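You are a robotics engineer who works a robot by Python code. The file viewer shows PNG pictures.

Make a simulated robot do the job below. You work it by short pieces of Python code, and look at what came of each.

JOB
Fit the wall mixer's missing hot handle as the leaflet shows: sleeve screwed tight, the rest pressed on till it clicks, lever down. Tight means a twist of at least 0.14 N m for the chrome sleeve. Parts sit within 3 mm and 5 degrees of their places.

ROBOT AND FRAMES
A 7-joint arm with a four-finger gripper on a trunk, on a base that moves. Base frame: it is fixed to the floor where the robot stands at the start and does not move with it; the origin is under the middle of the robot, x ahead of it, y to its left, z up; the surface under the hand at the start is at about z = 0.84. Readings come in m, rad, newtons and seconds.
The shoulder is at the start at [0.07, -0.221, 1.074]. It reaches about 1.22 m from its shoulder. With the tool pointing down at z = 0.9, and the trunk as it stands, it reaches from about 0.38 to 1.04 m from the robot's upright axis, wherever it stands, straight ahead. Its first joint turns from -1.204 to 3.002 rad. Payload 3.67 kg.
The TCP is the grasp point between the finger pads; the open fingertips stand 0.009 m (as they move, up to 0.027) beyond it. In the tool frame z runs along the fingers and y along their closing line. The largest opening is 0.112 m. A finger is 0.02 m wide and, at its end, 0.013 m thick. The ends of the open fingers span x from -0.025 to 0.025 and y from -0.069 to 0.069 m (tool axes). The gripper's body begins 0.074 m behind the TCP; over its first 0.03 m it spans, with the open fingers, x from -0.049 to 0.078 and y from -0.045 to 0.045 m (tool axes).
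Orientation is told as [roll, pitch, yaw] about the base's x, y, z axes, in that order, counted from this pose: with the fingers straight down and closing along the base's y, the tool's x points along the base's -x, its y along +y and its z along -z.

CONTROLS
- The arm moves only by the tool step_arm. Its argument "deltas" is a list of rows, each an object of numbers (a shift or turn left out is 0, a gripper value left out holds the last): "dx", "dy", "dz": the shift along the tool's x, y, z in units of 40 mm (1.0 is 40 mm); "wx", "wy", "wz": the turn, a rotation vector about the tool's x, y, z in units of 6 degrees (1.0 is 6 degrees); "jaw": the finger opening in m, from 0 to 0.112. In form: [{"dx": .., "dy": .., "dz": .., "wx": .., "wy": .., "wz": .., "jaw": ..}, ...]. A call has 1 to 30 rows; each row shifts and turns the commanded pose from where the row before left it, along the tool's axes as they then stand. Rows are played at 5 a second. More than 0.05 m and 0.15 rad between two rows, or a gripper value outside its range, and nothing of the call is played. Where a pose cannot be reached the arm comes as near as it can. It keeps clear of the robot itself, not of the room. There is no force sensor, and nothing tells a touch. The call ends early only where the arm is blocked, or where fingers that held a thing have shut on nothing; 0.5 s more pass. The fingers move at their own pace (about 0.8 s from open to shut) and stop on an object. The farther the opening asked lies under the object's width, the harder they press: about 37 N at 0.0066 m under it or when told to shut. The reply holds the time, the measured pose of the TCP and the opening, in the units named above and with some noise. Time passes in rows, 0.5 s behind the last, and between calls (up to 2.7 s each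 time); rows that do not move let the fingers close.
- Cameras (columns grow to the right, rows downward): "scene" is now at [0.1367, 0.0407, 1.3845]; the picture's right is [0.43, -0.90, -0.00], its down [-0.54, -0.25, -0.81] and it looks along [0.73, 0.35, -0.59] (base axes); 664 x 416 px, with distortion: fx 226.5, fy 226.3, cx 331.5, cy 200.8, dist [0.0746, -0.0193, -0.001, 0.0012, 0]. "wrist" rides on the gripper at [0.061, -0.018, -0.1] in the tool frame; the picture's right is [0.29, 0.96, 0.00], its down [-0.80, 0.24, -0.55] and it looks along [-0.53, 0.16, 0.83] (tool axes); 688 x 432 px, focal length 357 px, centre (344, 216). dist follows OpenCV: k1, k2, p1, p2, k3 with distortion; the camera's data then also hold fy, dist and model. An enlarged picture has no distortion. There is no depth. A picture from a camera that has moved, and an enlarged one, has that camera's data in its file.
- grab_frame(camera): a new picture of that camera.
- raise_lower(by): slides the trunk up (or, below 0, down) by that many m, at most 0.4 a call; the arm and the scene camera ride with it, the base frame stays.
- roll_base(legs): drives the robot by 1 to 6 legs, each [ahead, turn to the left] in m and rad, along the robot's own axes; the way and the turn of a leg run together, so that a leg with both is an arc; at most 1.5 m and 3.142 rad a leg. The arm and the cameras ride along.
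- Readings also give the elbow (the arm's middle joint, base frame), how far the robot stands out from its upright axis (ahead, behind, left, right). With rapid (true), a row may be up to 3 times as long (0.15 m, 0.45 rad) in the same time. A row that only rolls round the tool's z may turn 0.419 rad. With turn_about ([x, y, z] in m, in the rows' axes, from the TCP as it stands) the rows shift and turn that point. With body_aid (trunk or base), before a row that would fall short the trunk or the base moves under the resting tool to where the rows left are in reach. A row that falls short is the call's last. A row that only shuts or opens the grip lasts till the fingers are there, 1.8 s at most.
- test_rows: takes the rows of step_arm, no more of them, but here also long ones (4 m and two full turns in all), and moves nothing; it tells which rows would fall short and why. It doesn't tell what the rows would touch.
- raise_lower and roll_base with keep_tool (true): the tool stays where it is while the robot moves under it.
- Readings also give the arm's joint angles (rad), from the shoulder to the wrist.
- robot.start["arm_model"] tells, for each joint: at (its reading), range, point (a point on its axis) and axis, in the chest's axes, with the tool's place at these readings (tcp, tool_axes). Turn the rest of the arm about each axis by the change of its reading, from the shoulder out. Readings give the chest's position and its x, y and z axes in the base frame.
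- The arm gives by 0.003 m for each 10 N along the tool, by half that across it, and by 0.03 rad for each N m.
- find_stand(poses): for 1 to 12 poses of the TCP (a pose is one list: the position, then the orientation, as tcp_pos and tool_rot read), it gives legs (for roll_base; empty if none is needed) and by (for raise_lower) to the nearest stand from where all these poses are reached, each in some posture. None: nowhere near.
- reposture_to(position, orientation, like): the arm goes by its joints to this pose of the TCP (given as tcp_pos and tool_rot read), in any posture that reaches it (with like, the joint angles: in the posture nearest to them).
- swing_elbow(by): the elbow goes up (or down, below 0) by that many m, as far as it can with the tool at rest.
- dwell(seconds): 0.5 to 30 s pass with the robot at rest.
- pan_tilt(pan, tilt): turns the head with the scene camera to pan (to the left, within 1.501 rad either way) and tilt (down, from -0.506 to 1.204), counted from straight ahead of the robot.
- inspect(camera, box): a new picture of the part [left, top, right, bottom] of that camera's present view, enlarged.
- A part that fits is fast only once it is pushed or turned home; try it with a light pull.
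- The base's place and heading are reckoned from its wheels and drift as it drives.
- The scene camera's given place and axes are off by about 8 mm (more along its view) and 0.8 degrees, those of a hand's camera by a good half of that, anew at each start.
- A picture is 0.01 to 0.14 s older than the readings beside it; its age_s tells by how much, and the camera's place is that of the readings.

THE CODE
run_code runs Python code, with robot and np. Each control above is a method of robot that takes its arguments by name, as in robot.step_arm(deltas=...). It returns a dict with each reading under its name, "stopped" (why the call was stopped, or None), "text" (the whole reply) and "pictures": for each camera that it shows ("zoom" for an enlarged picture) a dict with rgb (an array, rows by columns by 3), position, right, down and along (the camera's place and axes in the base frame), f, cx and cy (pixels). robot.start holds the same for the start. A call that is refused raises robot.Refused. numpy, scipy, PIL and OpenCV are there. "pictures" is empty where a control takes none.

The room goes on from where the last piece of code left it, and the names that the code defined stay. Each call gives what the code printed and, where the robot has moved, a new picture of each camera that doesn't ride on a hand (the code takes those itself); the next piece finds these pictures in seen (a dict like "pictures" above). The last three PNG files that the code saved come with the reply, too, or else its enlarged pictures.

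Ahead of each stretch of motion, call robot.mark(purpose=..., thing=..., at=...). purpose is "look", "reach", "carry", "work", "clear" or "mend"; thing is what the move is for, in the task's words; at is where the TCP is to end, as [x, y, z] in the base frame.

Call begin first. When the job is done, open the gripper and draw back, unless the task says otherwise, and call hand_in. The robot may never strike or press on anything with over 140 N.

Request:
begin()

```text
The code runs in /workdir/runs/start0.
t: 0.0
tcp_pos: [0.6175, 0.0072, 1.3403]
tool_rot: [-0.001, -0.001, 0.0]
grip_width: 0.112
joint angles: [2.955, 0.042, 0.517, 1.541, -0.129, -1.459, 0.518]
elbow: [0.195, -0.2226, 1.5801]
trunk travel left (down, up): [-0.522, 0.318]
robot x, y, heading: [0.0016, -0.001, 0.001]
stands out: [0.673, 0.28, 0.3, 0.306]
chest position: [-0.0005, -0.0006, 1.0736]
chest axes: [[1.0, 0.0, -0.0001], [0.0, 1.0, 0.0002], [0.0001, -0.0002, 1.0]]
head pan, tilt: [0.443, 0.635]
at 0 s; pictures: scene
```

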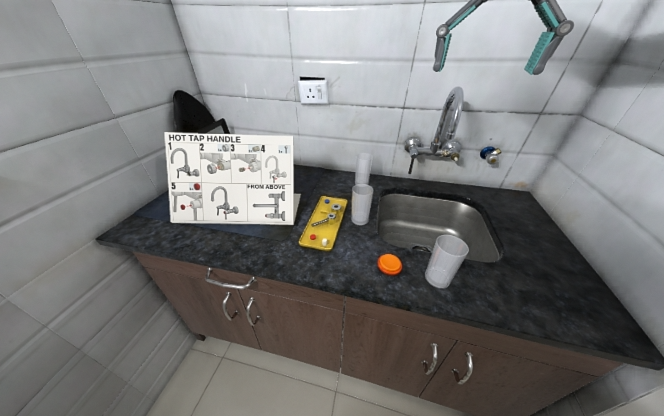

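```python
from PIL import Image
import json
def sv(p,name):
    Image.fromarray(p['rgb']).save(name)
print({k:(v if k not in('pictures',) else list(v)) for k,v in robot.start.items()})
r=robot.inspect(camera='scene',box=[160,125,305,230]); sv(r['pictures']['zoom'],'leaf.png'); Z_leaf=r['pictures']['zoom']
print(r['text']); print({k:v for k,v in Z_leaf.items() if k!='rgb'}, Z_leaf['rgb'].shape)
r=robot.inspect(camera='scene',box=[285,185,375,255]); sv(r['pictures']['zoom'],'tray.png'); Z_tray=r['pictures']['zoom']
r=robot.inspect(camera='scene',box=[395,115,505,185]); sv(r['pictures']['zoom'],'mixer.png'); Z_mix=r['pictures']['zoom']
```

```text
{'stopped': None, 'text': 't: 0.0\ntcp_pos: [0.6175, 0.0072, 1.3403]\ntool_rot: [-0.001, -0.001, 0.0]\ngrip_width: 0.112\njoint angles: [2.955, 0.042, 0.517, 1.541, -0.129, -1.459, 0.518]\nelbow: [0.195, -0.2226, 1.5801]\ntrunk travel left (down, up): [-0.522, 0.318]\nrobot x, y, heading: [0.0016, -0.001, 0.001]\nstands out: [0.673, 0.28, 0.3, 0.306]\nchest position: [-0.0005, -0.0006, 1.0736]\nchest axes: [[1.0, 0.0, -0.0001], [0.0, 1.0, 0.0002], [0.0001, -0.0002, 1.0]]\nhead pan, tilt: [0.443, 0.635]', 't': 0.0, 'tcp_pos': [0.6175, 0.0072, 1.3403], 'tool_rot': [-0.001, -0.001, 0.0], 'grip_width': 0.112, 'joint angles': [2.955, 0.042, 0.517, 1.541, -0.129, -1.459, 0.518], 'elbow': [0.195, -0.2226, 1.5801], 'trunk travel left (down, up)': [-0.522, 0.318], 'robot x, y, heading': [0.0016, -0.001, 0.001], 'stands out': [0.673, 0.28, 0.3, 0.306], 'chest position': [-0.0005, -0.0006, 1.0736], 'chest axes': [[1.0, 0.0, -0.0001], [0.0, 1.0, 0.0002], [0.0001, -0.0002, 1.0]], 'head pan, tilt': [0.443, 0.635], 'pictures': ['scene', 'wrist'], 'arm_model': {'at': [2.95572, 0.04259, 0.51627, 1.54095, -0.12898, -1.45962, 0.51749], 'range': [[-1.15192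, 2.96706], [-0.40143, 2.56563], [-2.56563, 2.56563], [0.03491, 2.51327], [-2.86234, 2.86234], [-2.00713, 2.00713], [-3.00197, 3.00197]], 'point': [[0.0699, -0.136, 0.0001], [0.0699, -0.2213, 0.0001], [0.0987, -0.2279, 0.1533], [0.1973, -0.2253, 0.5056], [0.3357, -0.1519, 0.5246], [0.6177, 0.0086, 0.4885], [0.6177, 0.0086, 0.4335]], 'axis': [[0.0, -1.0, 0.0002], [0.9828, 0.0, -0.1848], [0.1846, -0.0424, 0.9819], [-0.4782, 0.8689, 0.1274], [0.8637, 0.4916, -0.1108], [0.4947, -0.8691, 0.0004], [0.0004, -0.0002, -1.0]], 'slides': [False, False, False, False, False, False, False], 'tcp': [0.6177, 0.0085, 0.267], 'tool_axes': [[-1.0, 0.0001, -0.0004], [0.0001, 1.0, -0.0002], [0.0004, -0.0002, -1.0]]}}
3.98 times; it has an f, cx and cy of its own
{'position': array([0.1367, 0.0407, 1.3845]), 'right': array([ 4.284e-01, -9.036e-01, -2.000e-04]), 'down': array([-0.5359, -0.2539, -0.8052]), 'along': array([ 0.7275,  0.3451, -0.593 ]), 'f': 901.2, 'cx': 714.7, 'cy': 298.9, 'age_s': 0.018} (415, 664, 3)
at 0 s; pictures: leaf.png, tray.png, mixer.png
```

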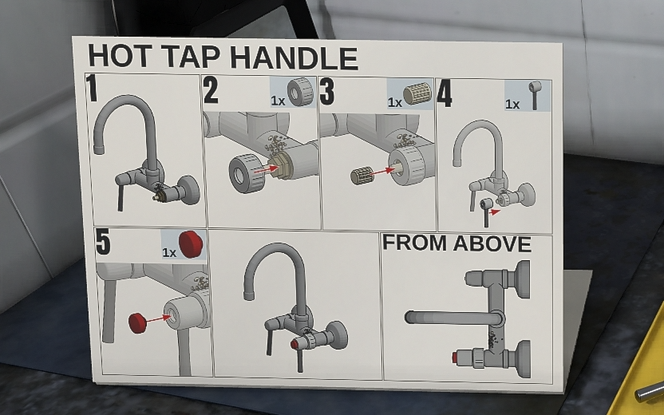

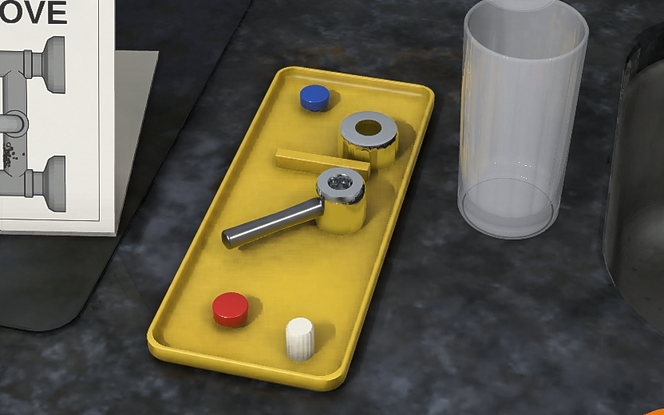

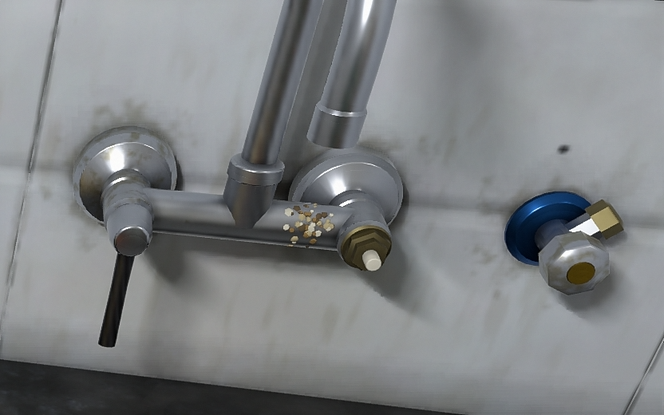

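```python
def zoom(cam,box,name=None,up=1):
    r=robot.inspect(camera=cam,box=box); p=r['pictures']['zoom']
    if name:
        im=Image.fromarray(p['rgb'])
        if up!=1: im=im.resize((int(im.width*up),int(im.height*up)),Image.LANCZOS)
        im.save(name)
    return p
a=zoom('scene',[196,140,262,184],'l1.png',2)
a=zoom('scene',[165,180,245,226],'l2.png',2)
a=zoom('scene',[240,140,300,226],'l3.png',2)
```

```text
at 0 s; pictures: l1.png, l2.png, l3.png
```

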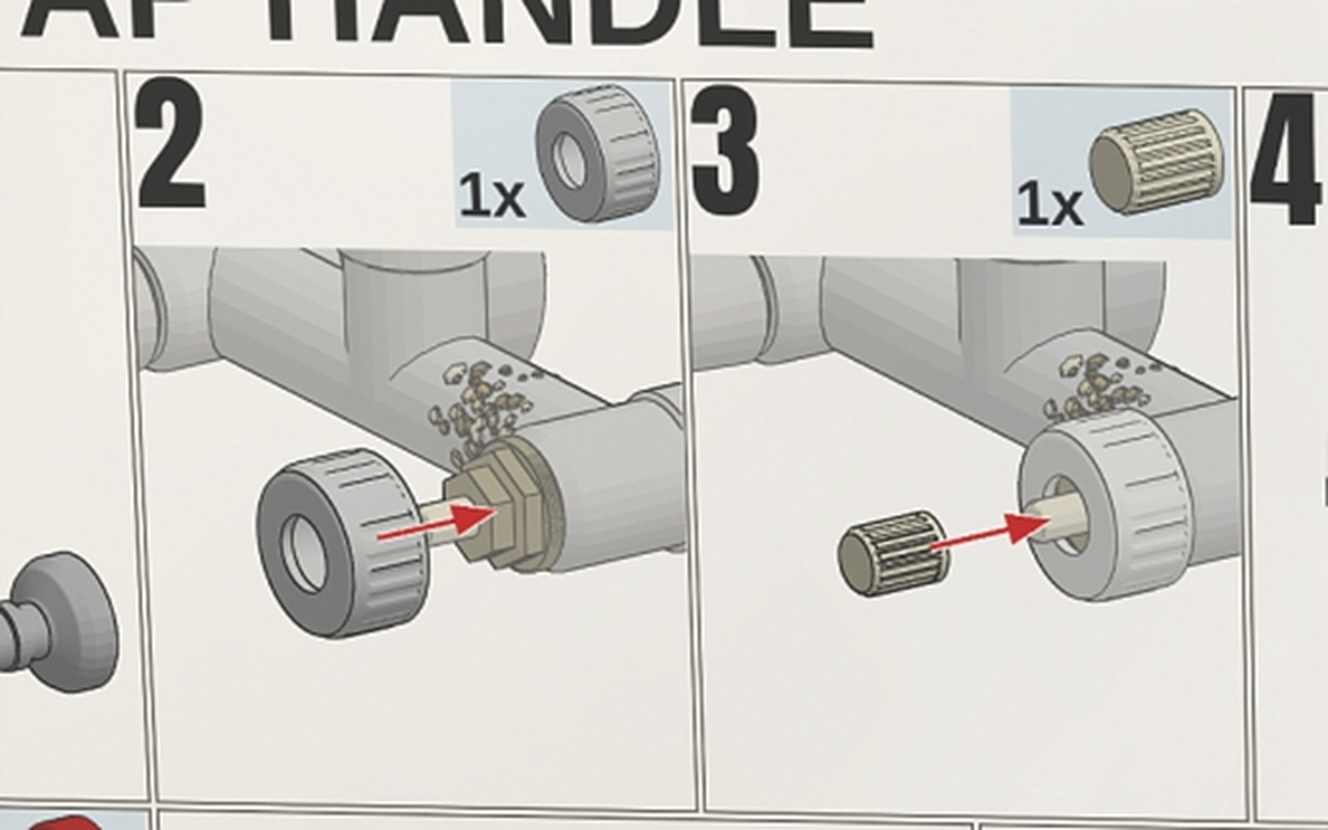

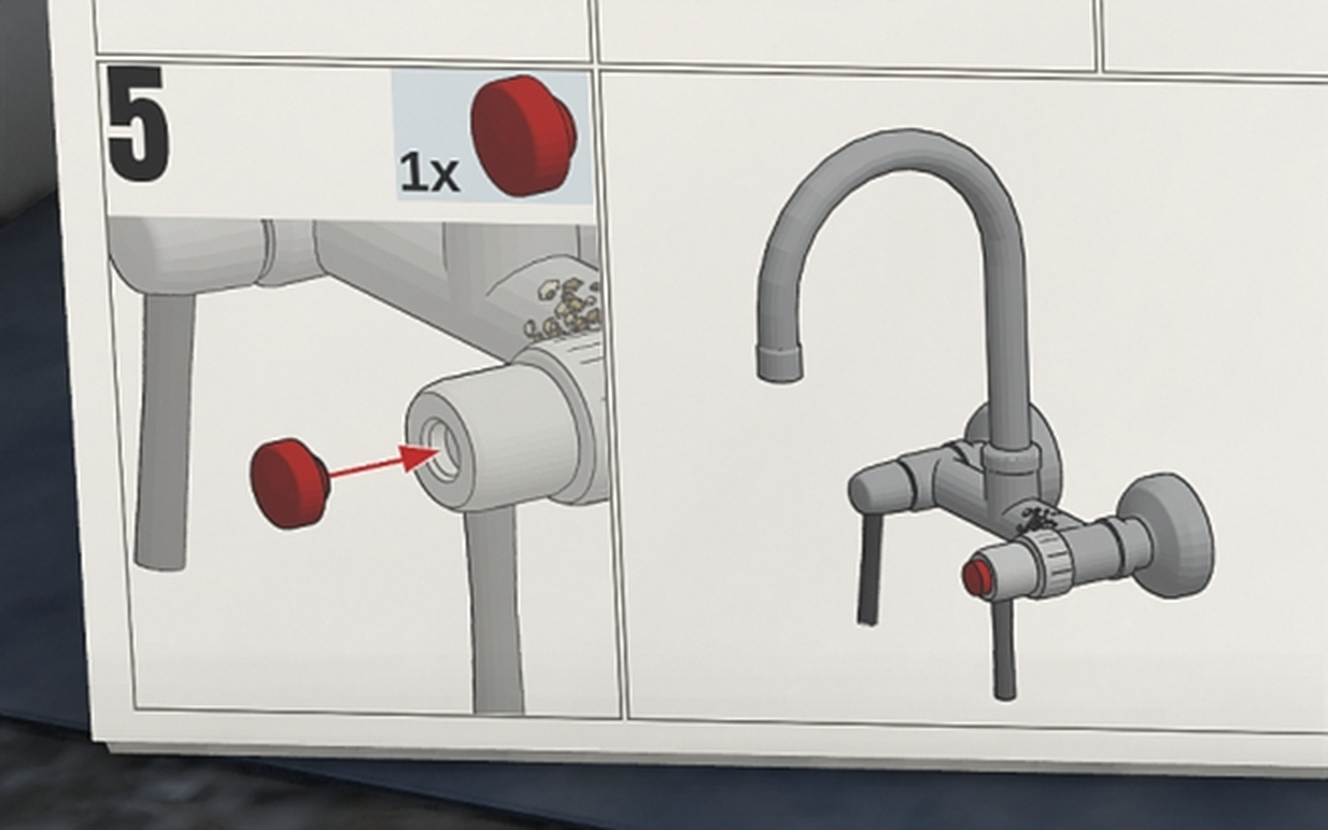

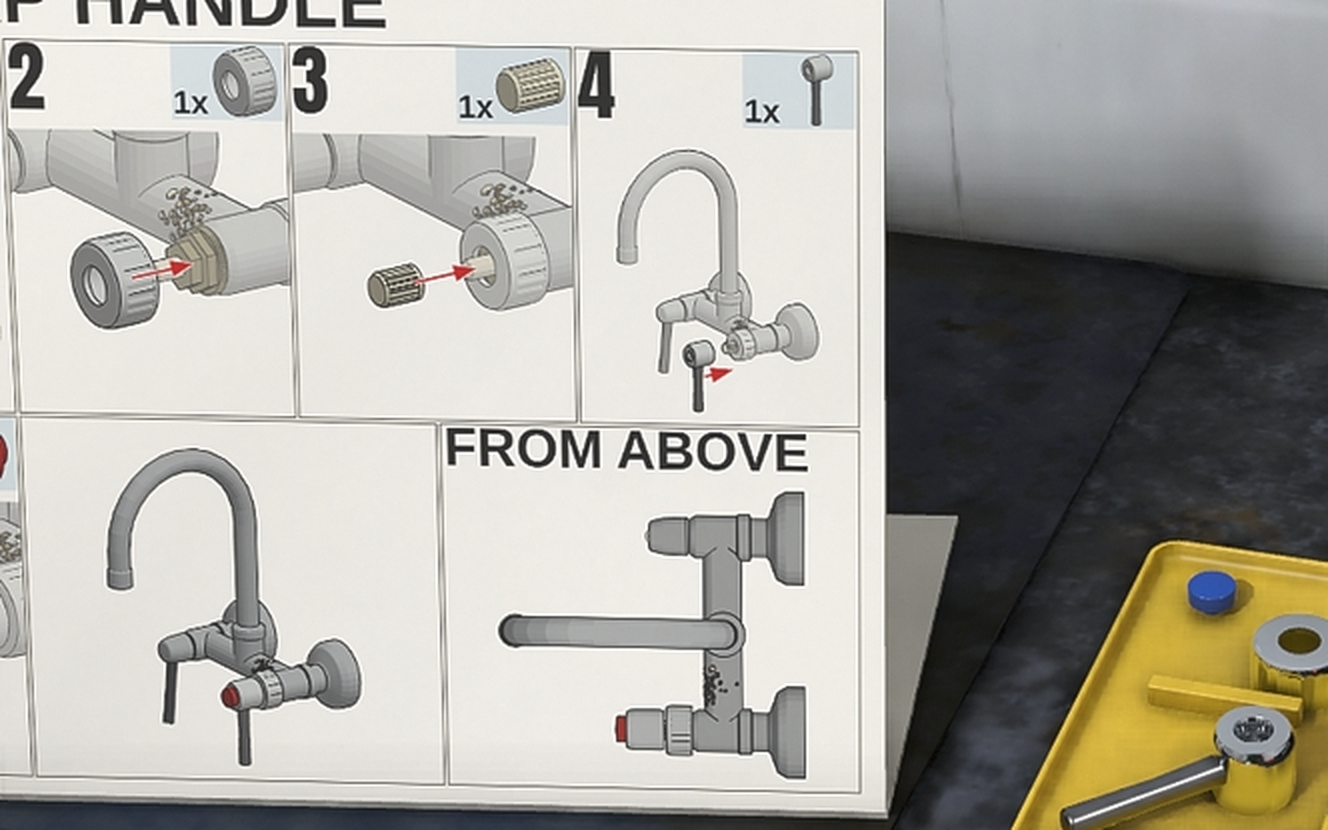

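```python
W0=robot.grab_frame(camera='wrist')['pictures']['wrist']; Image.fromarray(W0['rgb']).resize((1376,864),Image.LANCZOS).save('w0.png')
print({k:v for k,v in W0.items() if k!='rgb'})
S0=robot.grab_frame(camera='scene')['pictures']['scene']; Image.fromarray(S0['rgb']).resize((1328,832),Image.LANCZOS).save('s0.png')
print({k:v for k,v in S0.items() if k!='rgb'})
L_above=zoom('scene',[246,182,296,226],'l3.png',2)
```

```text
{'position': array([ 0.5578, -0.0105,  1.4408]), 'right': array([-2.893e-01,  9.572e-01, -8.000e-04]), 'down': array([0.7965, 0.2412, 0.5545]), 'along': array([ 0.5309,  0.1598, -0.8322]), 'f': 357.1, 'cx': 344.0, 'cy': 216.0, 'age_s': 0.026}
{'position': array([0.1367, 0.0407, 1.3845]), 'right': array([ 4.284e-01, -9.036e-01, -2.000e-04]), 'down': array([-0.5359, -0.2539, -0.8052]), 'along': array([ 0.7275,  0.3451, -0.593 ]), 'f': 226.5, 'cx': 331.5, 'cy': 200.8, 'fy': 226.3, 'dist': array([ 0.0746, -0.0193, -0.001 ,  0.0012,  0.    ]), 'model': 'radial', 'age_s': 0.018}
at 0 s; pictures: w0.png, s0.png, l3.png
```

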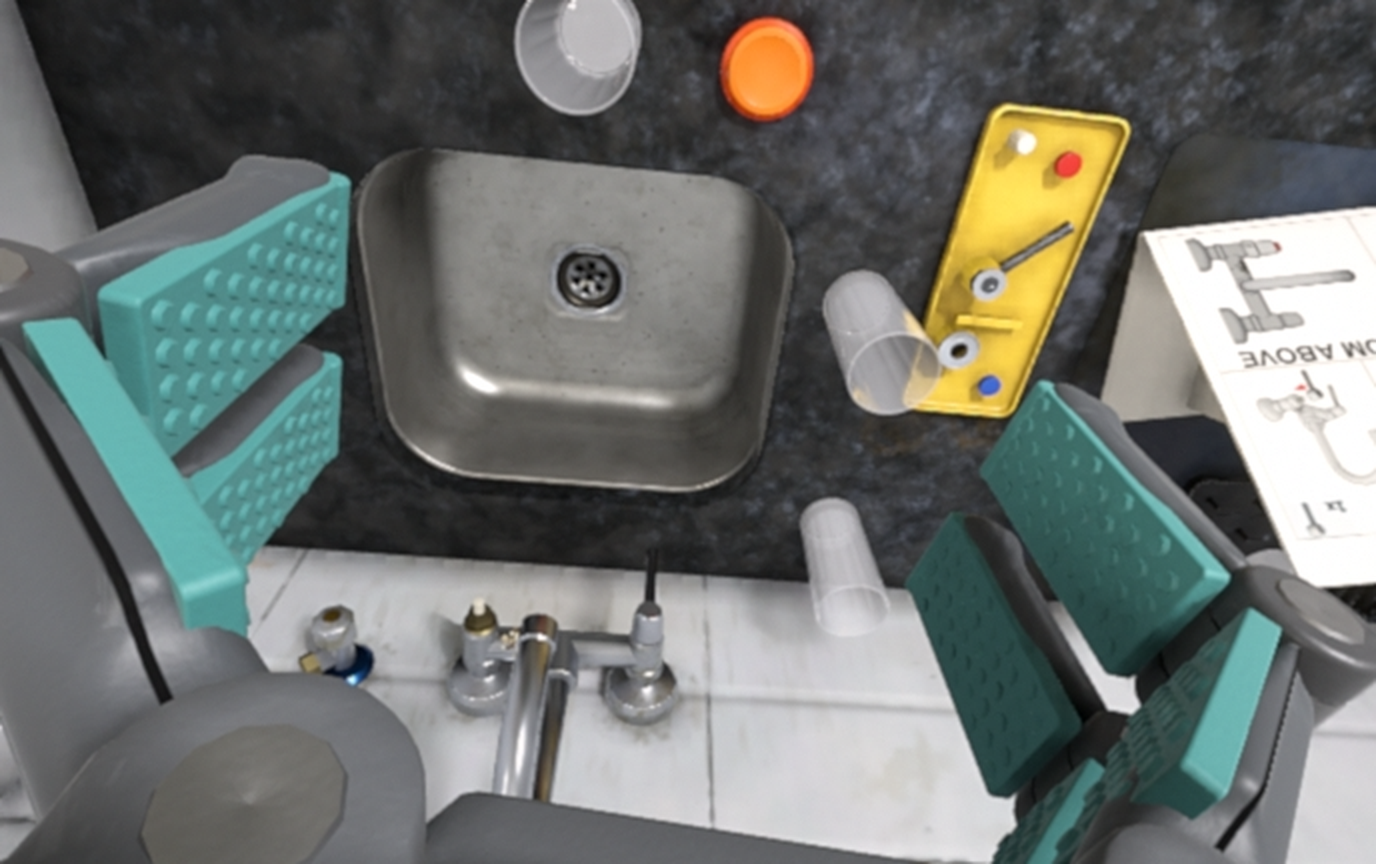

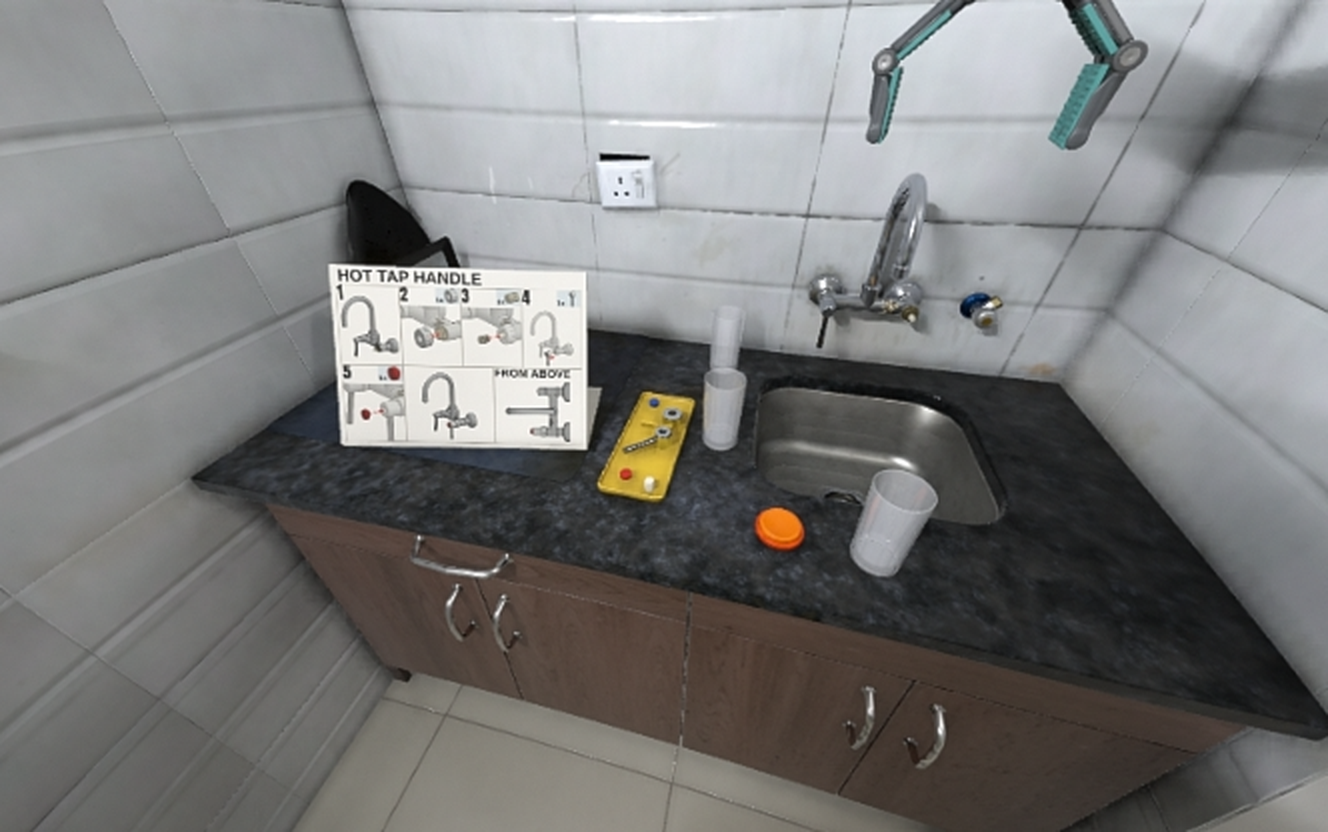

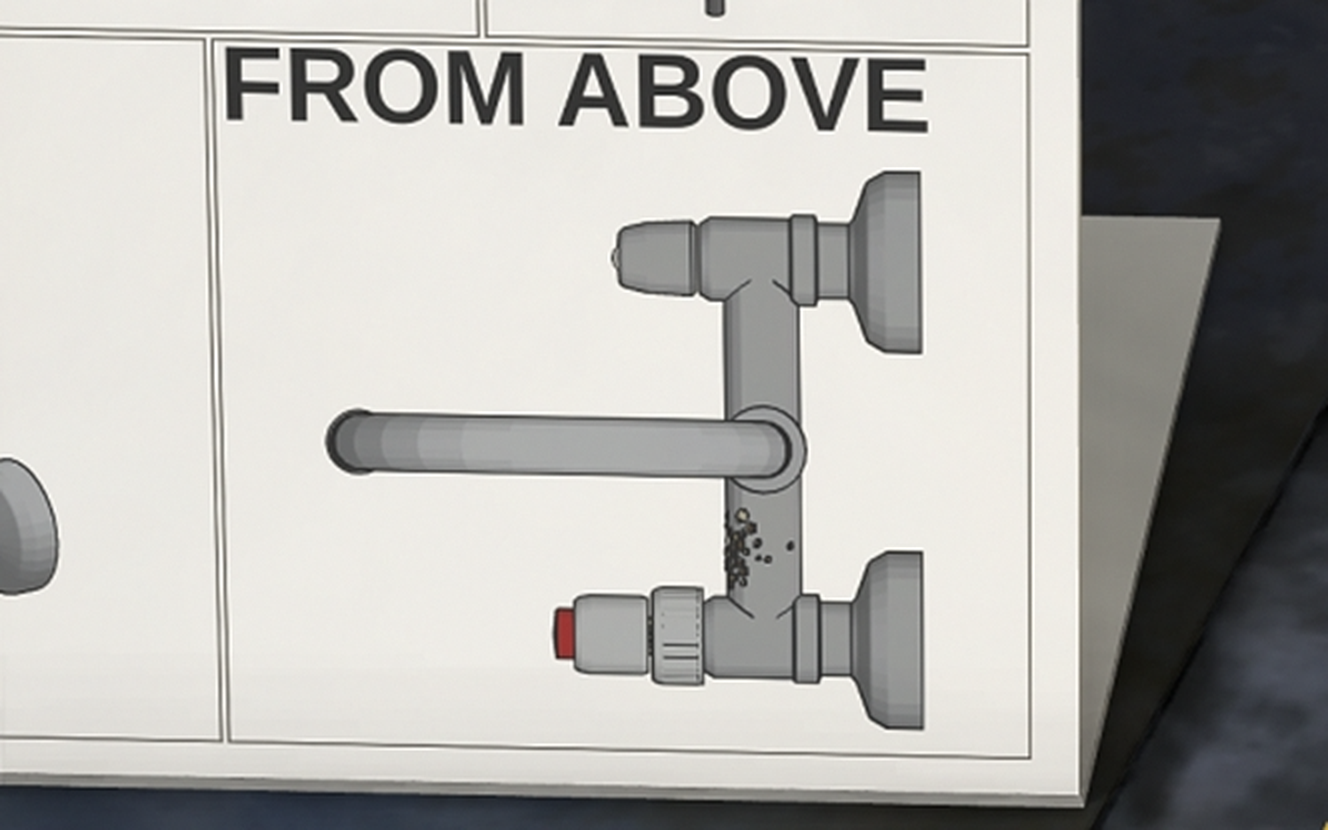

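```python
Wm=zoom('wrist',[215,270,345,370],'a.png',2)
Wt=zoom('wrist',[440,95,570,215],'b.png',2)
Sm=zoom('scene',[400,128,470,178],'c.png',2)
for p in (Wm,Wt,Sm): print(p['f'],p['cx'],p['cy'],p['rgb'].shape)
```

```text
1542.7 620.5 -233.3 (432, 688, 3)
1285.6 -235.6 435.6 (432, 688, 3)
1893.8 -513.8 600.0 (415, 664, 3)
at 0 s; pictures: a.png, b.png, c.png
```

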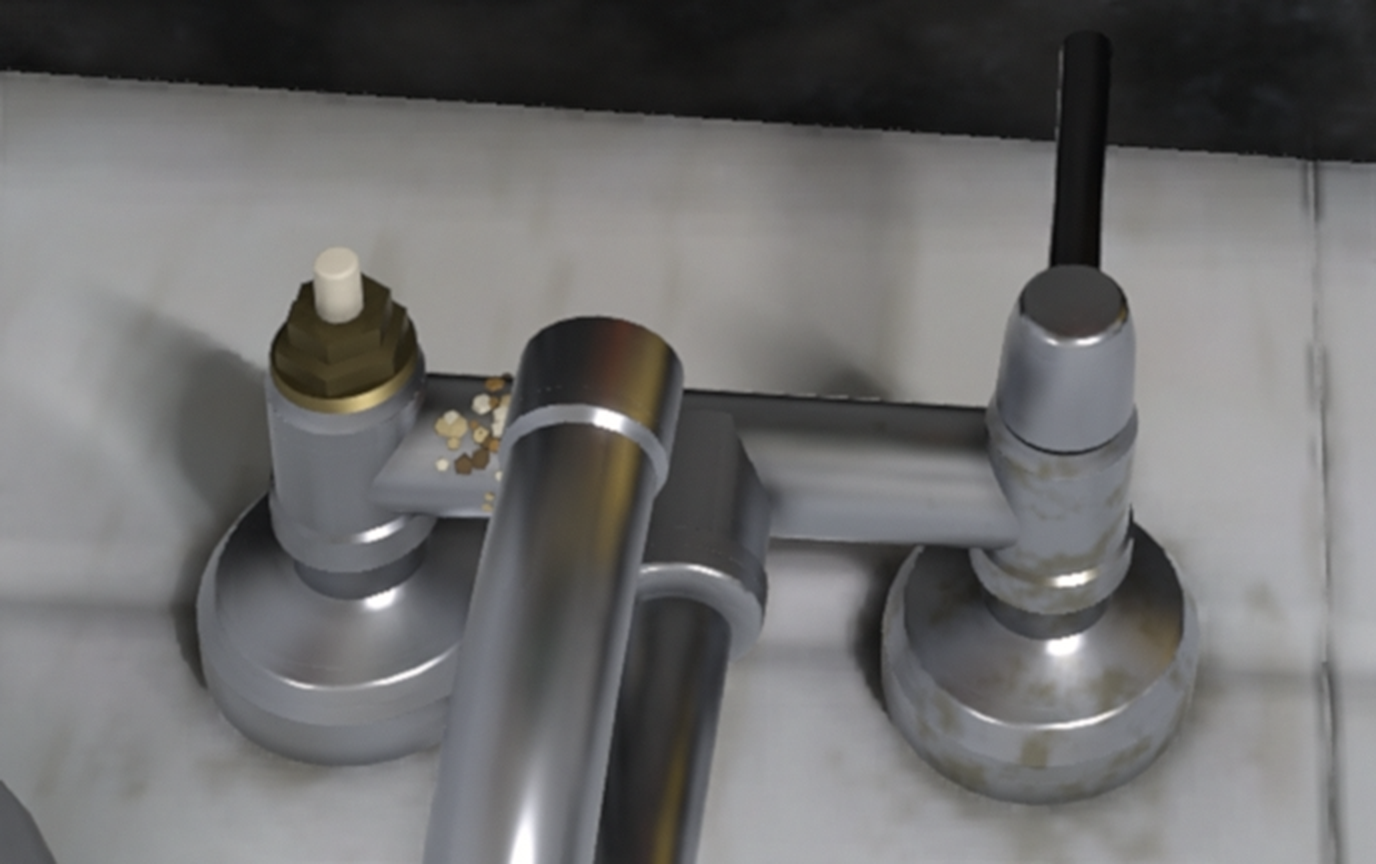

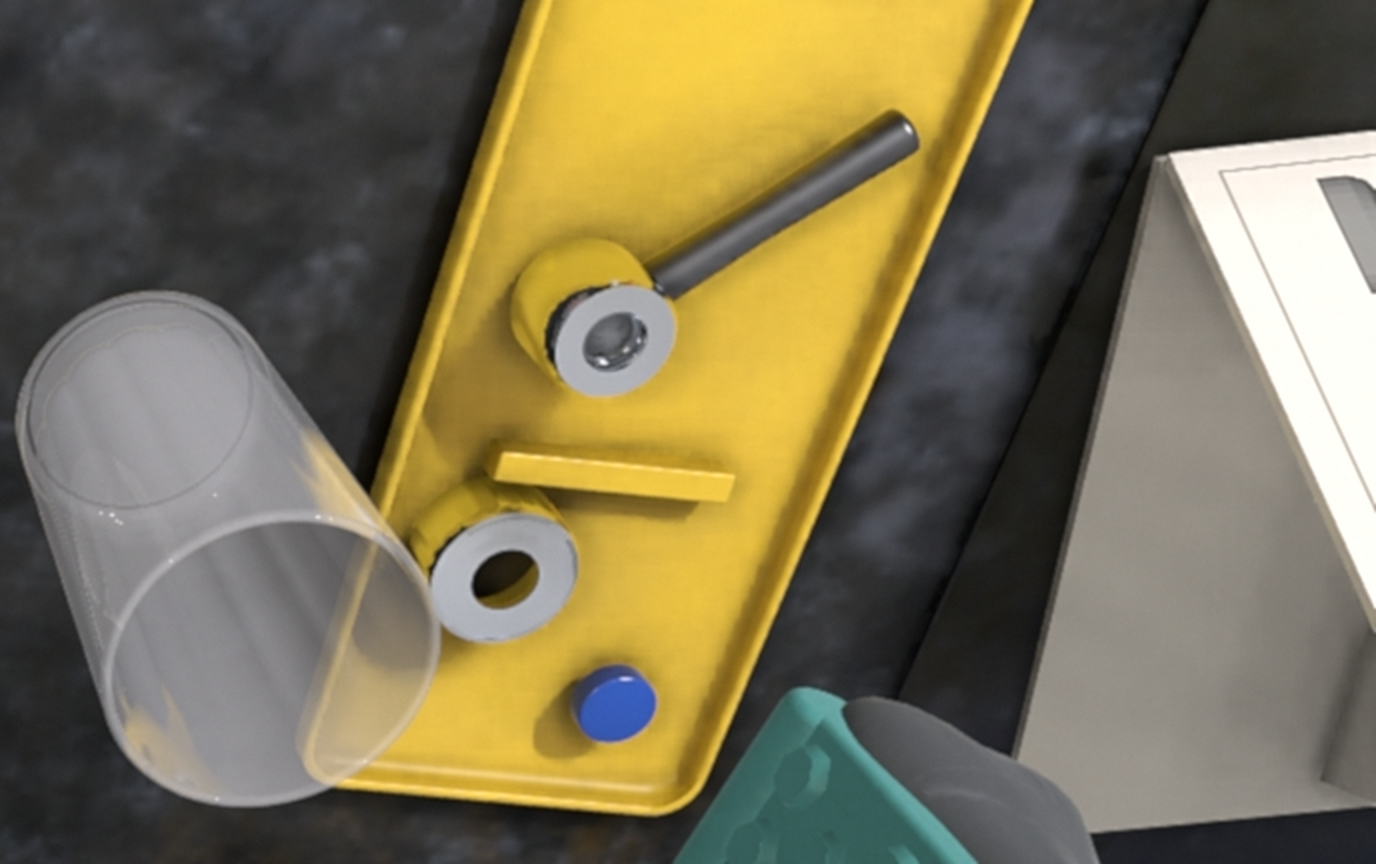

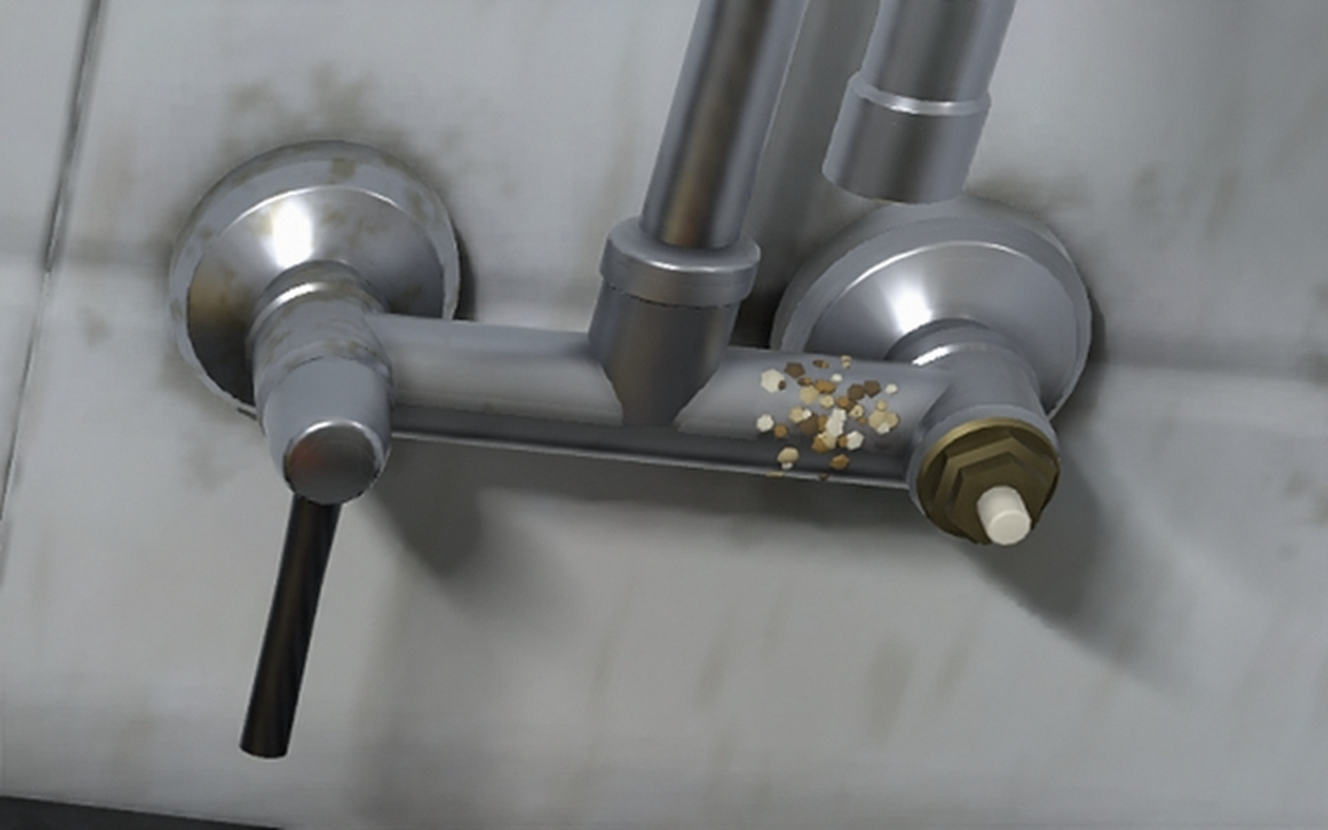

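```python
import cv2
from scipy.spatial.transform import Rotation as Rot, Slerp
np.set_printoptions(precision=4,suppress=True,linewidth=150)
def ray(p,u,v,up=1):
    u=u/up; v=v/up
    if 'dist' in p and p.get('dist') is not None:
        K=np.array([[p['f'],0,p['cx']],[0,p.get('fy',p['f']),p['cy']],[0,0,1.]])
        x,y=cv2.undistortPointsIter(np.array([[[u,v]]],float),K,np.array(p['dist']),None,None,(3,50,1e-9))[0,0]
    else: x=(u-p['cx'])/p['f']; y=(v-p['cy'])/p['f']
    d=x*np.array(p['right'])+y*np.array(p['down'])+np.array(p['along'])
    return np.array(p['position'],float),d/np.linalg.norm(d)
def tri(*rays):
    A=np.zeros((3,3));b=np.zeros(3)
    for o,d in rays:
        M=np.eye(3)-np.outer(d,d);A+=M;b+=M@o
    X=np.linalg.solve(A,b)
    return X,[round(float(np.linalg.norm(np.cross(X-o,d))),4) for o,d in rays]
def onz(r,z):
    o,d=r; return o+d*(z-o[2])/d[2]
def onplane(r,P,n):
    o,d=r; return o+d*np.dot(P-o,n)/np.dot(d,n)
def proj(p,X,up=1):
    d=np.array(X,float)-p['position']; z=d@p['along']
    x=d@p['right']/z; y=d@p['down']/z
    if 'dist' in p:
        k1,k2,p1,p2,k3=p['dist']; r2=x*x+y*y; s=1+k1*r2+k2*r2*r2+k3*r2**3
        x,y=x*s+2*p1*x*y+p2*(r2+2*x*x), y*s+p1*(r2+2*y*y)+2*p2*x*y
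    return np.stack([(p['f']*x+p['cx'])*up,(p.get('fy',p['f'])*y+p['cy'])*up],-1)
print('stem tip',tri(ray(Wm,336,263,2),ray(Sm,1010,527,2)))
print('cold cap',tri(ray(Wm,1073,300,2),ray(Sm,331,463,2)))
print('cold lever end',tri(ray(Wm,1086,45,2),ray(Sm,263,748,2)))
print('spout end',tri(ray(Wm,600,375,2),ray(Sm,892,172,2)))
print('sleeve top',tri(ray(Wt,504,578,2),ray(Z_tray,368.5,127.5)))
print('handle top',tri(ray(Wt,615,340,2),ray(Z_tray,340.5,182)))
print('blue top',tri(ray(Wt,617,708,2),ray(Z_tray,314.5,94)))
St=zoom('scene',[298,192,362,232],'a.png',2)
St2=zoom('scene',[292,214,356,254],'b.png',2)
Wt2=zoom('wrist',[465,45,580,117],'c.png',2)
```

```text
stem tip (array([ 1.0909, -0.0495,  0.9765]), [0.0033, 0.0033])
cold cap (array([1.0569, 0.1041, 0.9762]), [0.0024, 0.0024])
cold lever end (array([1.0581, 0.1043, 0.8952]), [0.0029, 0.0029])
spout end (array([0.9627, 0.0051, 1.1003]), [0.0023, 0.0023])
sleeve top (array([0.7805, 0.3247, 0.8377]), [0.0014, 0.0014])
handle top (array([0.7106, 0.3123, 0.8486]), [0.0011, 0.0011])
blue top (array([0.8112, 0.3798, 0.8274]), [0.0015, 0.0015])
at 0 s; pictures: a.png, b.png, c.png
```

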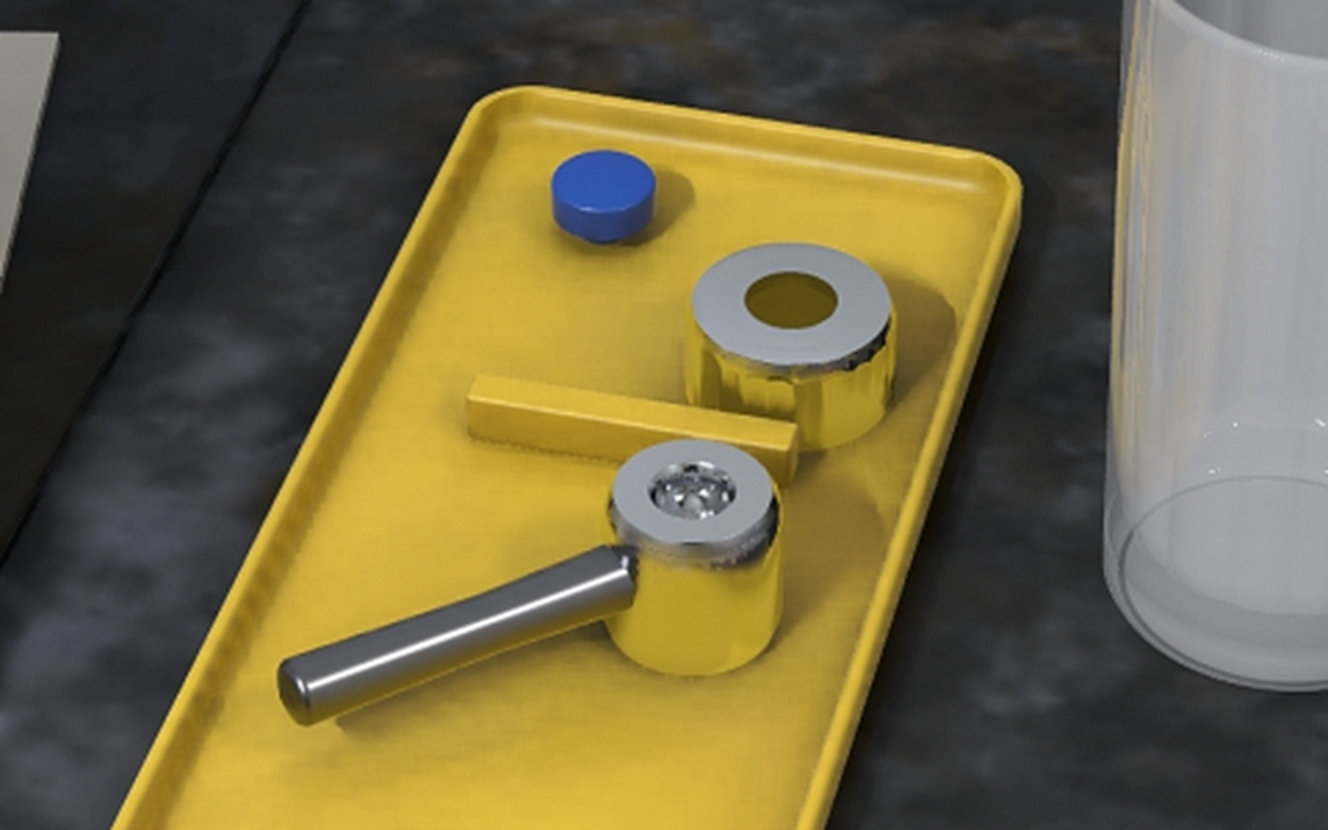

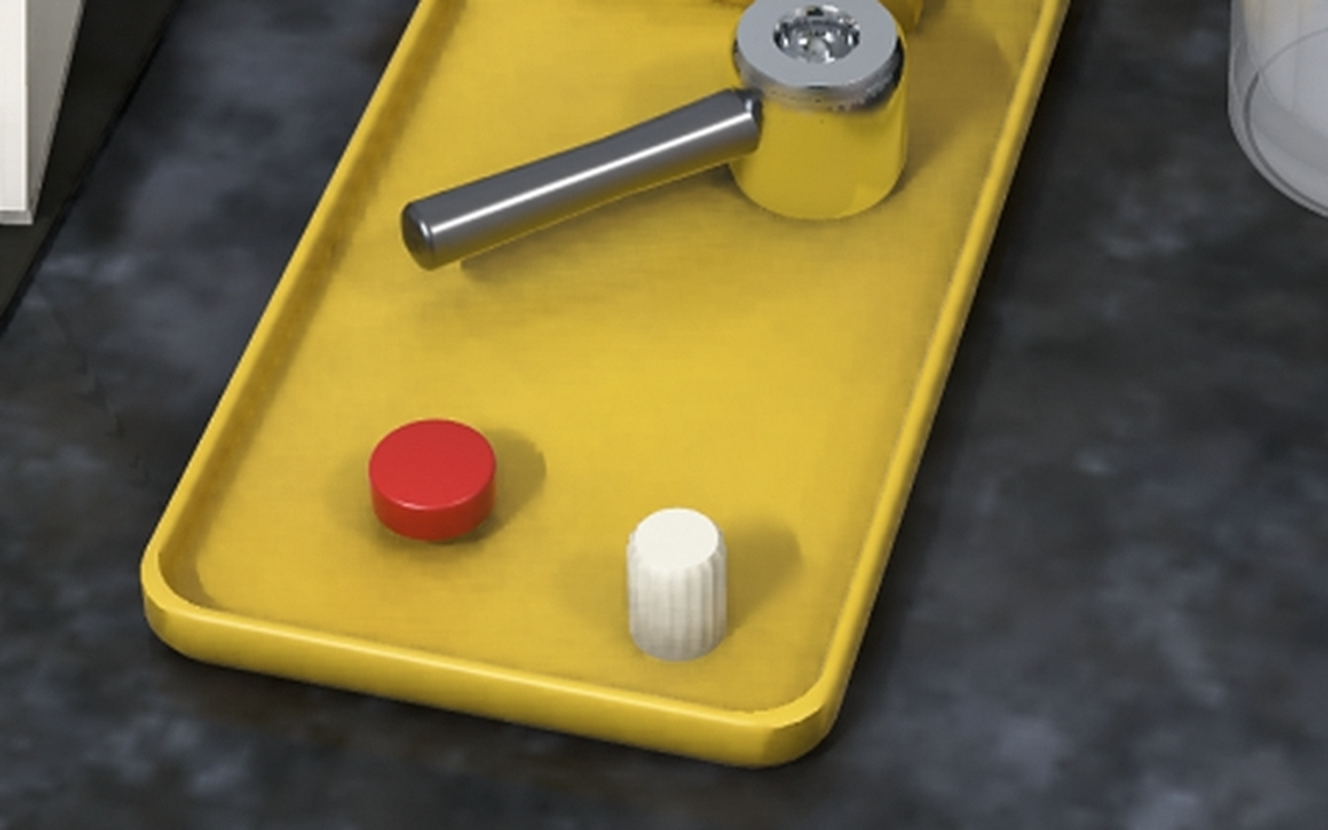

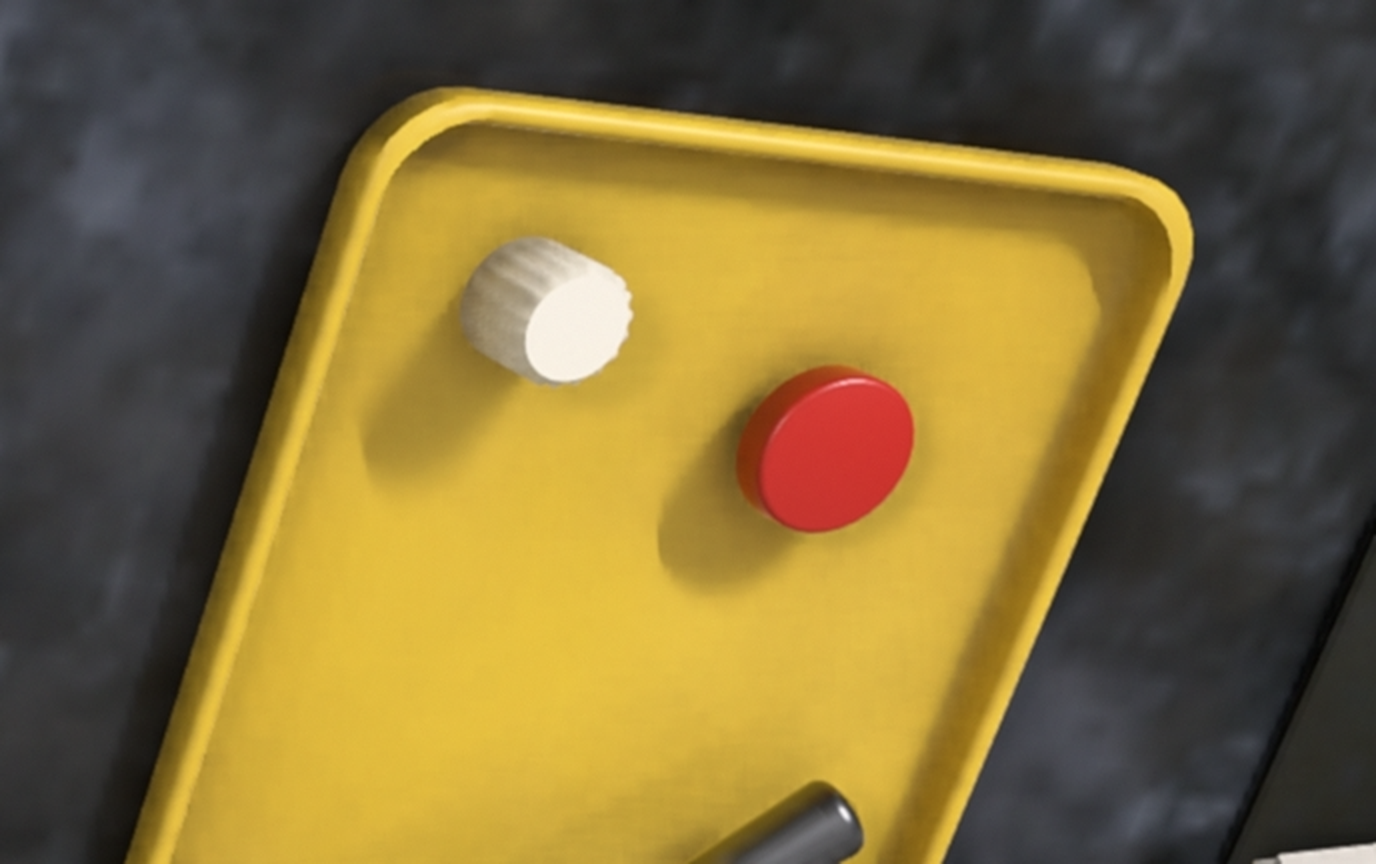

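```python
print('red top',tri(ray(Wt2,837,453,2),ray(St2,432,464,2)))
print('white top',tri(ray(Wt2,577,329,2),ray(St2,677,538,2)))
print('lever end',tri(ray(Wt,905,128,2),ray(St,293,692,2)))
for z in (0.82,0.84):
    print('z',z)
    a=onz(ray(Wm,0,71,2),z);b=onz(ray(Wm,1376,162,2),z);print('wall wrist',a,b,np.degrees(np.arctan2(*(b-a)[:2])))
    a=onz(ray(W0,270,546,2),z);b=onz(ray(W0,905,590,2),z);print('wall wrist',a,b,np.degrees(np.arctan2(*(b-a)[:2])))
    a=onz(ray(S0,1058,383,2),z);b=onz(ray(S0,590,330,2),z);print('wall scene',a,b,np.degrees(np.arctan2(*(b-a)[:2])))
    a=onz(ray(S0,1318,722,2),z);b=onz(ray(S0,192,478,2),z);print('front scene',a,b,np.degrees(np.arctan2(*(b-a)[:2])))
    print('tray',[onz(ray(S0,*q,2),z+.01) for q in [(597,488),(665,499),(696,397),(642,391)]])
    print('leaf',[onz(ray(S0,*q,2),z) for q in [(342,447),(587,450),(601,389)]])
    print('sink',[onz(ray(W0,*q,2),z) for q in [(360,150),(793,190),(740,490),(400,470)]])
print('glass1 top',tri(ray(Wt,272,658,2),ray(S0,725,379,2)),'bot',tri(ray(Wt,140,400,2),ray(S0,720,436,2)))
print('glass2 top',tri(ray(W0,851,608,2),ray(S0,729,313,2)),'bot',tri(ray(W0,830,525,2),ray(S0,724,365,2)))
print('glass3 top',tri(ray(W0,577,44,2),ray(S0,904,493,2)),'bot',tri(ray(W0,598,32,2),ray(S0,875,552,2)))
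print('leaf top corner',tri(ray(W0,1143,231,2),ray(S0,586,272,2)))
```

```text
red top (array([0.6042, 0.3316, 0.8313]), [0.0009, 0.0009])
white top (array([0.5997, 0.2846, 0.8395]), [0.0008, 0.0008])
lever end (array([0.6468, 0.3581, 0.8355]), [0.0012, 0.0012])
z 0.82
wall wrist [ 1.2215 -0.1652  0.82  ] [1.1452 0.206  0.82  ] -11.6200116892678
wall wrist [ 1.2489 -0.3128  0.82  ] [1.0994 0.4303 0.82  ] -11.373917293102425
wall scene [ 1.247  -0.3596  0.82  ] [1.0367 0.6829 0.82  ] -11.403824151594625
front scene [ 0.6123 -0.4802  0.82  ] [0.3066 0.9762 0.82  ] -11.856077209893588
tray [array([0.5553, 0.3588, 0.83  ]), array([0.5815, 0.2483, 0.83  ]), array([0.8612, 0.308 , 0.83  ]), array([0.8323, 0.4202, 0.83  ])]
leaf [array([0.4561, 0.8329, 0.82  ]), array([0.6344, 0.4309, 0.82  ]), array([0.8132, 0.5113, 0.82  ])]
sink [array([ 0.7641, -0.2321,  0.82  ]), array([0.6907, 0.1226, 0.82  ]), array([1.0109, 0.1859, 0.82  ]), array([ 1.0916, -0.1756,  0.82  ])]
z 0.84
wall wrist [ 1.2001 -0.1602  0.84  ] [1.1262 0.199  0.84  ] -11.620011689267796
wall wrist [ 1.2266 -0.3031  0.84  ] [1.0819 0.4161 0.84  ] -11.373917293102421
wall scene [ 1.2077 -0.3454  0.84  ] [1.0048 0.6601 0.84  ] -11.403824151594618
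front scene [ 0.5954 -0.4617  0.84  ] [0.3005 0.943  0.84  ] -11.856077209893588
tray [array([0.5402, 0.3473, 0.85  ]), array([0.5655, 0.2408, 0.85  ]), array([0.8351, 0.2983, 0.85  ]), array([0.8072, 0.4065, 0.85  ])]
leaf [array([0.4447, 0.8048, 0.84  ]), array([0.6168, 0.4171, 0.84  ]), array([0.7892, 0.4946, 0.84  ])]
sink [array([ 0.7575, -0.2249,  0.84  ]), array([0.6865, 0.1183, 0.84  ]), array([0.9963, 0.1796, 0.84  ]), array([ 1.0744, -0.1703,  0.84  ])]
glass1 top (array([0.7697, 0.2221, 0.9532]), [0.0013, 0.0013]) bot (array([0.766 , 0.2182, 0.8274]), [0.0032, 0.0032])
glass2 top (array([1.026 , 0.3012, 0.9494]), [0.0021, 0.0021]) bot (array([1.0359, 0.3057, 0.8111]), [0.0001, 0.0001])
glass3 top (array([ 0.6194, -0.0607,  0.9543]), [0.0013, 0.0013]) bot (array([ 0.6229, -0.0596,  0.8293]), [0.0023, 0.0023])
leaf top corner (array([0.5736, 0.2742, 1.1597]), [0.0735, 0.0735])
at 0 s; pictures: none, as the robot has not moved
```

```python
R0=np.diag([-1.,1,-1])
def rpy2R(r): return Rot.from_euler('xyz',r).as_matrix()@R0
def R2rpy(R): return Rot.from_matrix(R@R0.T).as_euler('xyz')
AM=robot.start['arm_model']
def fk(q,chest=np.array([0,0,1.0736]),full=False):
    R=np.eye(3);t=np.zeros(3);pts=[]
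    for i in range(7):
        p=np.array(AM['point'][i]);a=np.array(AM['axis'][i]);a=a/np.linalg.norm(a)
        pts.append(R@p+t+chest)
        Ri=Rot.from_rotvec(a*(q[i]-AM['at'][i])).as_matrix()
        t=t+R@(p-Ri@p);R=R@Ri
    P=R@np.array(AM['tcp'])+t+chest; RR=R@np.array(AM['tool_axes']).T
    return (P,RR,pts) if full else (P,RR)
print(fk(robot.start['joint angles']))
for i in range(3):
    r=robot.grab_frame(camera='wrist'); print(r['text'],[k for k in r]); p=r['pictures']['wrist'];print(p['position'],p['along'])
def rows_between(poses,jaws=None):
    rows=[]
    for i in range(1,len(poses)):
        (p0,Ra),(p1,Rb)=poses[i-1],poses[i]
        d=Ra.T@(p1-p0)/0.04; w=Rot.from_matrix(Ra.T@Rb).as_rotvec()/np.radians(6)
        row=dict(dx=float(d[0]),dy=float(d[1]),dz=float(d[2]),wx=float(w[0]),wy=float(w[1]),wz=float(w[2]))
        if jaws is not None and jaws[i-1] is not None: row['jaw']=float(jaws[i-1])
        rows.append(row)
    return rows
cur=(np.array(robot.start['tcp_pos']),rpy2R(robot.start['tool_rot']))
ya=np.radians(11.5)
r=robot.test_rows(deltas=rows_between([cur,(np.array([.77,.32,1.0]),rpy2R([0,0,ya])),(np.array([.77,.32,.85]),rpy2R([0,0,ya])),(np.array([.77,.32,1.05]),rpy2R([0,0,ya])),(np.array([.85,-.05,1.05]),rpy2R([0,-1.,ya])),(np.array([1.,-.07,.98]),rpy2R([0,-np.pi/2,ya])),(np.array([1.1,-.05,.98]),rpy2R([0,-np.pi/2,ya]))]))
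print(r)
G0=zoom('scene',[420,0,590,90],'a.png',2)
```

```text
(array([0.6178, 0.0091, 1.3401]), array([[-1.    , -0.0002,  0.0002],
       [-0.0002,  1.    , -0.0004],
       [-0.0002, -0.0004, -1.    ]]))
taken ['stopped', 'text', 'taken', 'pictures']
[ 0.5578 -0.0105  1.4408] [ 0.5309  0.1598 -0.8322]
taken ['stopped', 'text', 'taken', 'pictures']
[ 0.5578 -0.0105  1.4408] [ 0.5309  0.1598 -0.8322]
taken ['stopped', 'text', 'taken', 'pictures']
[ 0.5578 -0.0105  1.4408] [ 0.5309  0.1598 -0.8322]
{'stopped': None, 'text': 'would fall short: row 5, 6 (row 5: joint 5 at its end (1 is at the shoulder); short by 0.072 m and 0.244 rad; another posture of the arm reaches the last pose; with body_aid the robot looks for a place from which the rows are in reach)', 'would fall short': 'row 5, 6 (row 5: joint 5 at its end (1 is at the shoulder); short by 0.072 m and 0.244 rad; another posture of the arm reaches the last pose; with body_aid the robot looks for a place from which the rows are in reach)', 'pictures': {}}
at 0 s; pictures: scene, a.png
```

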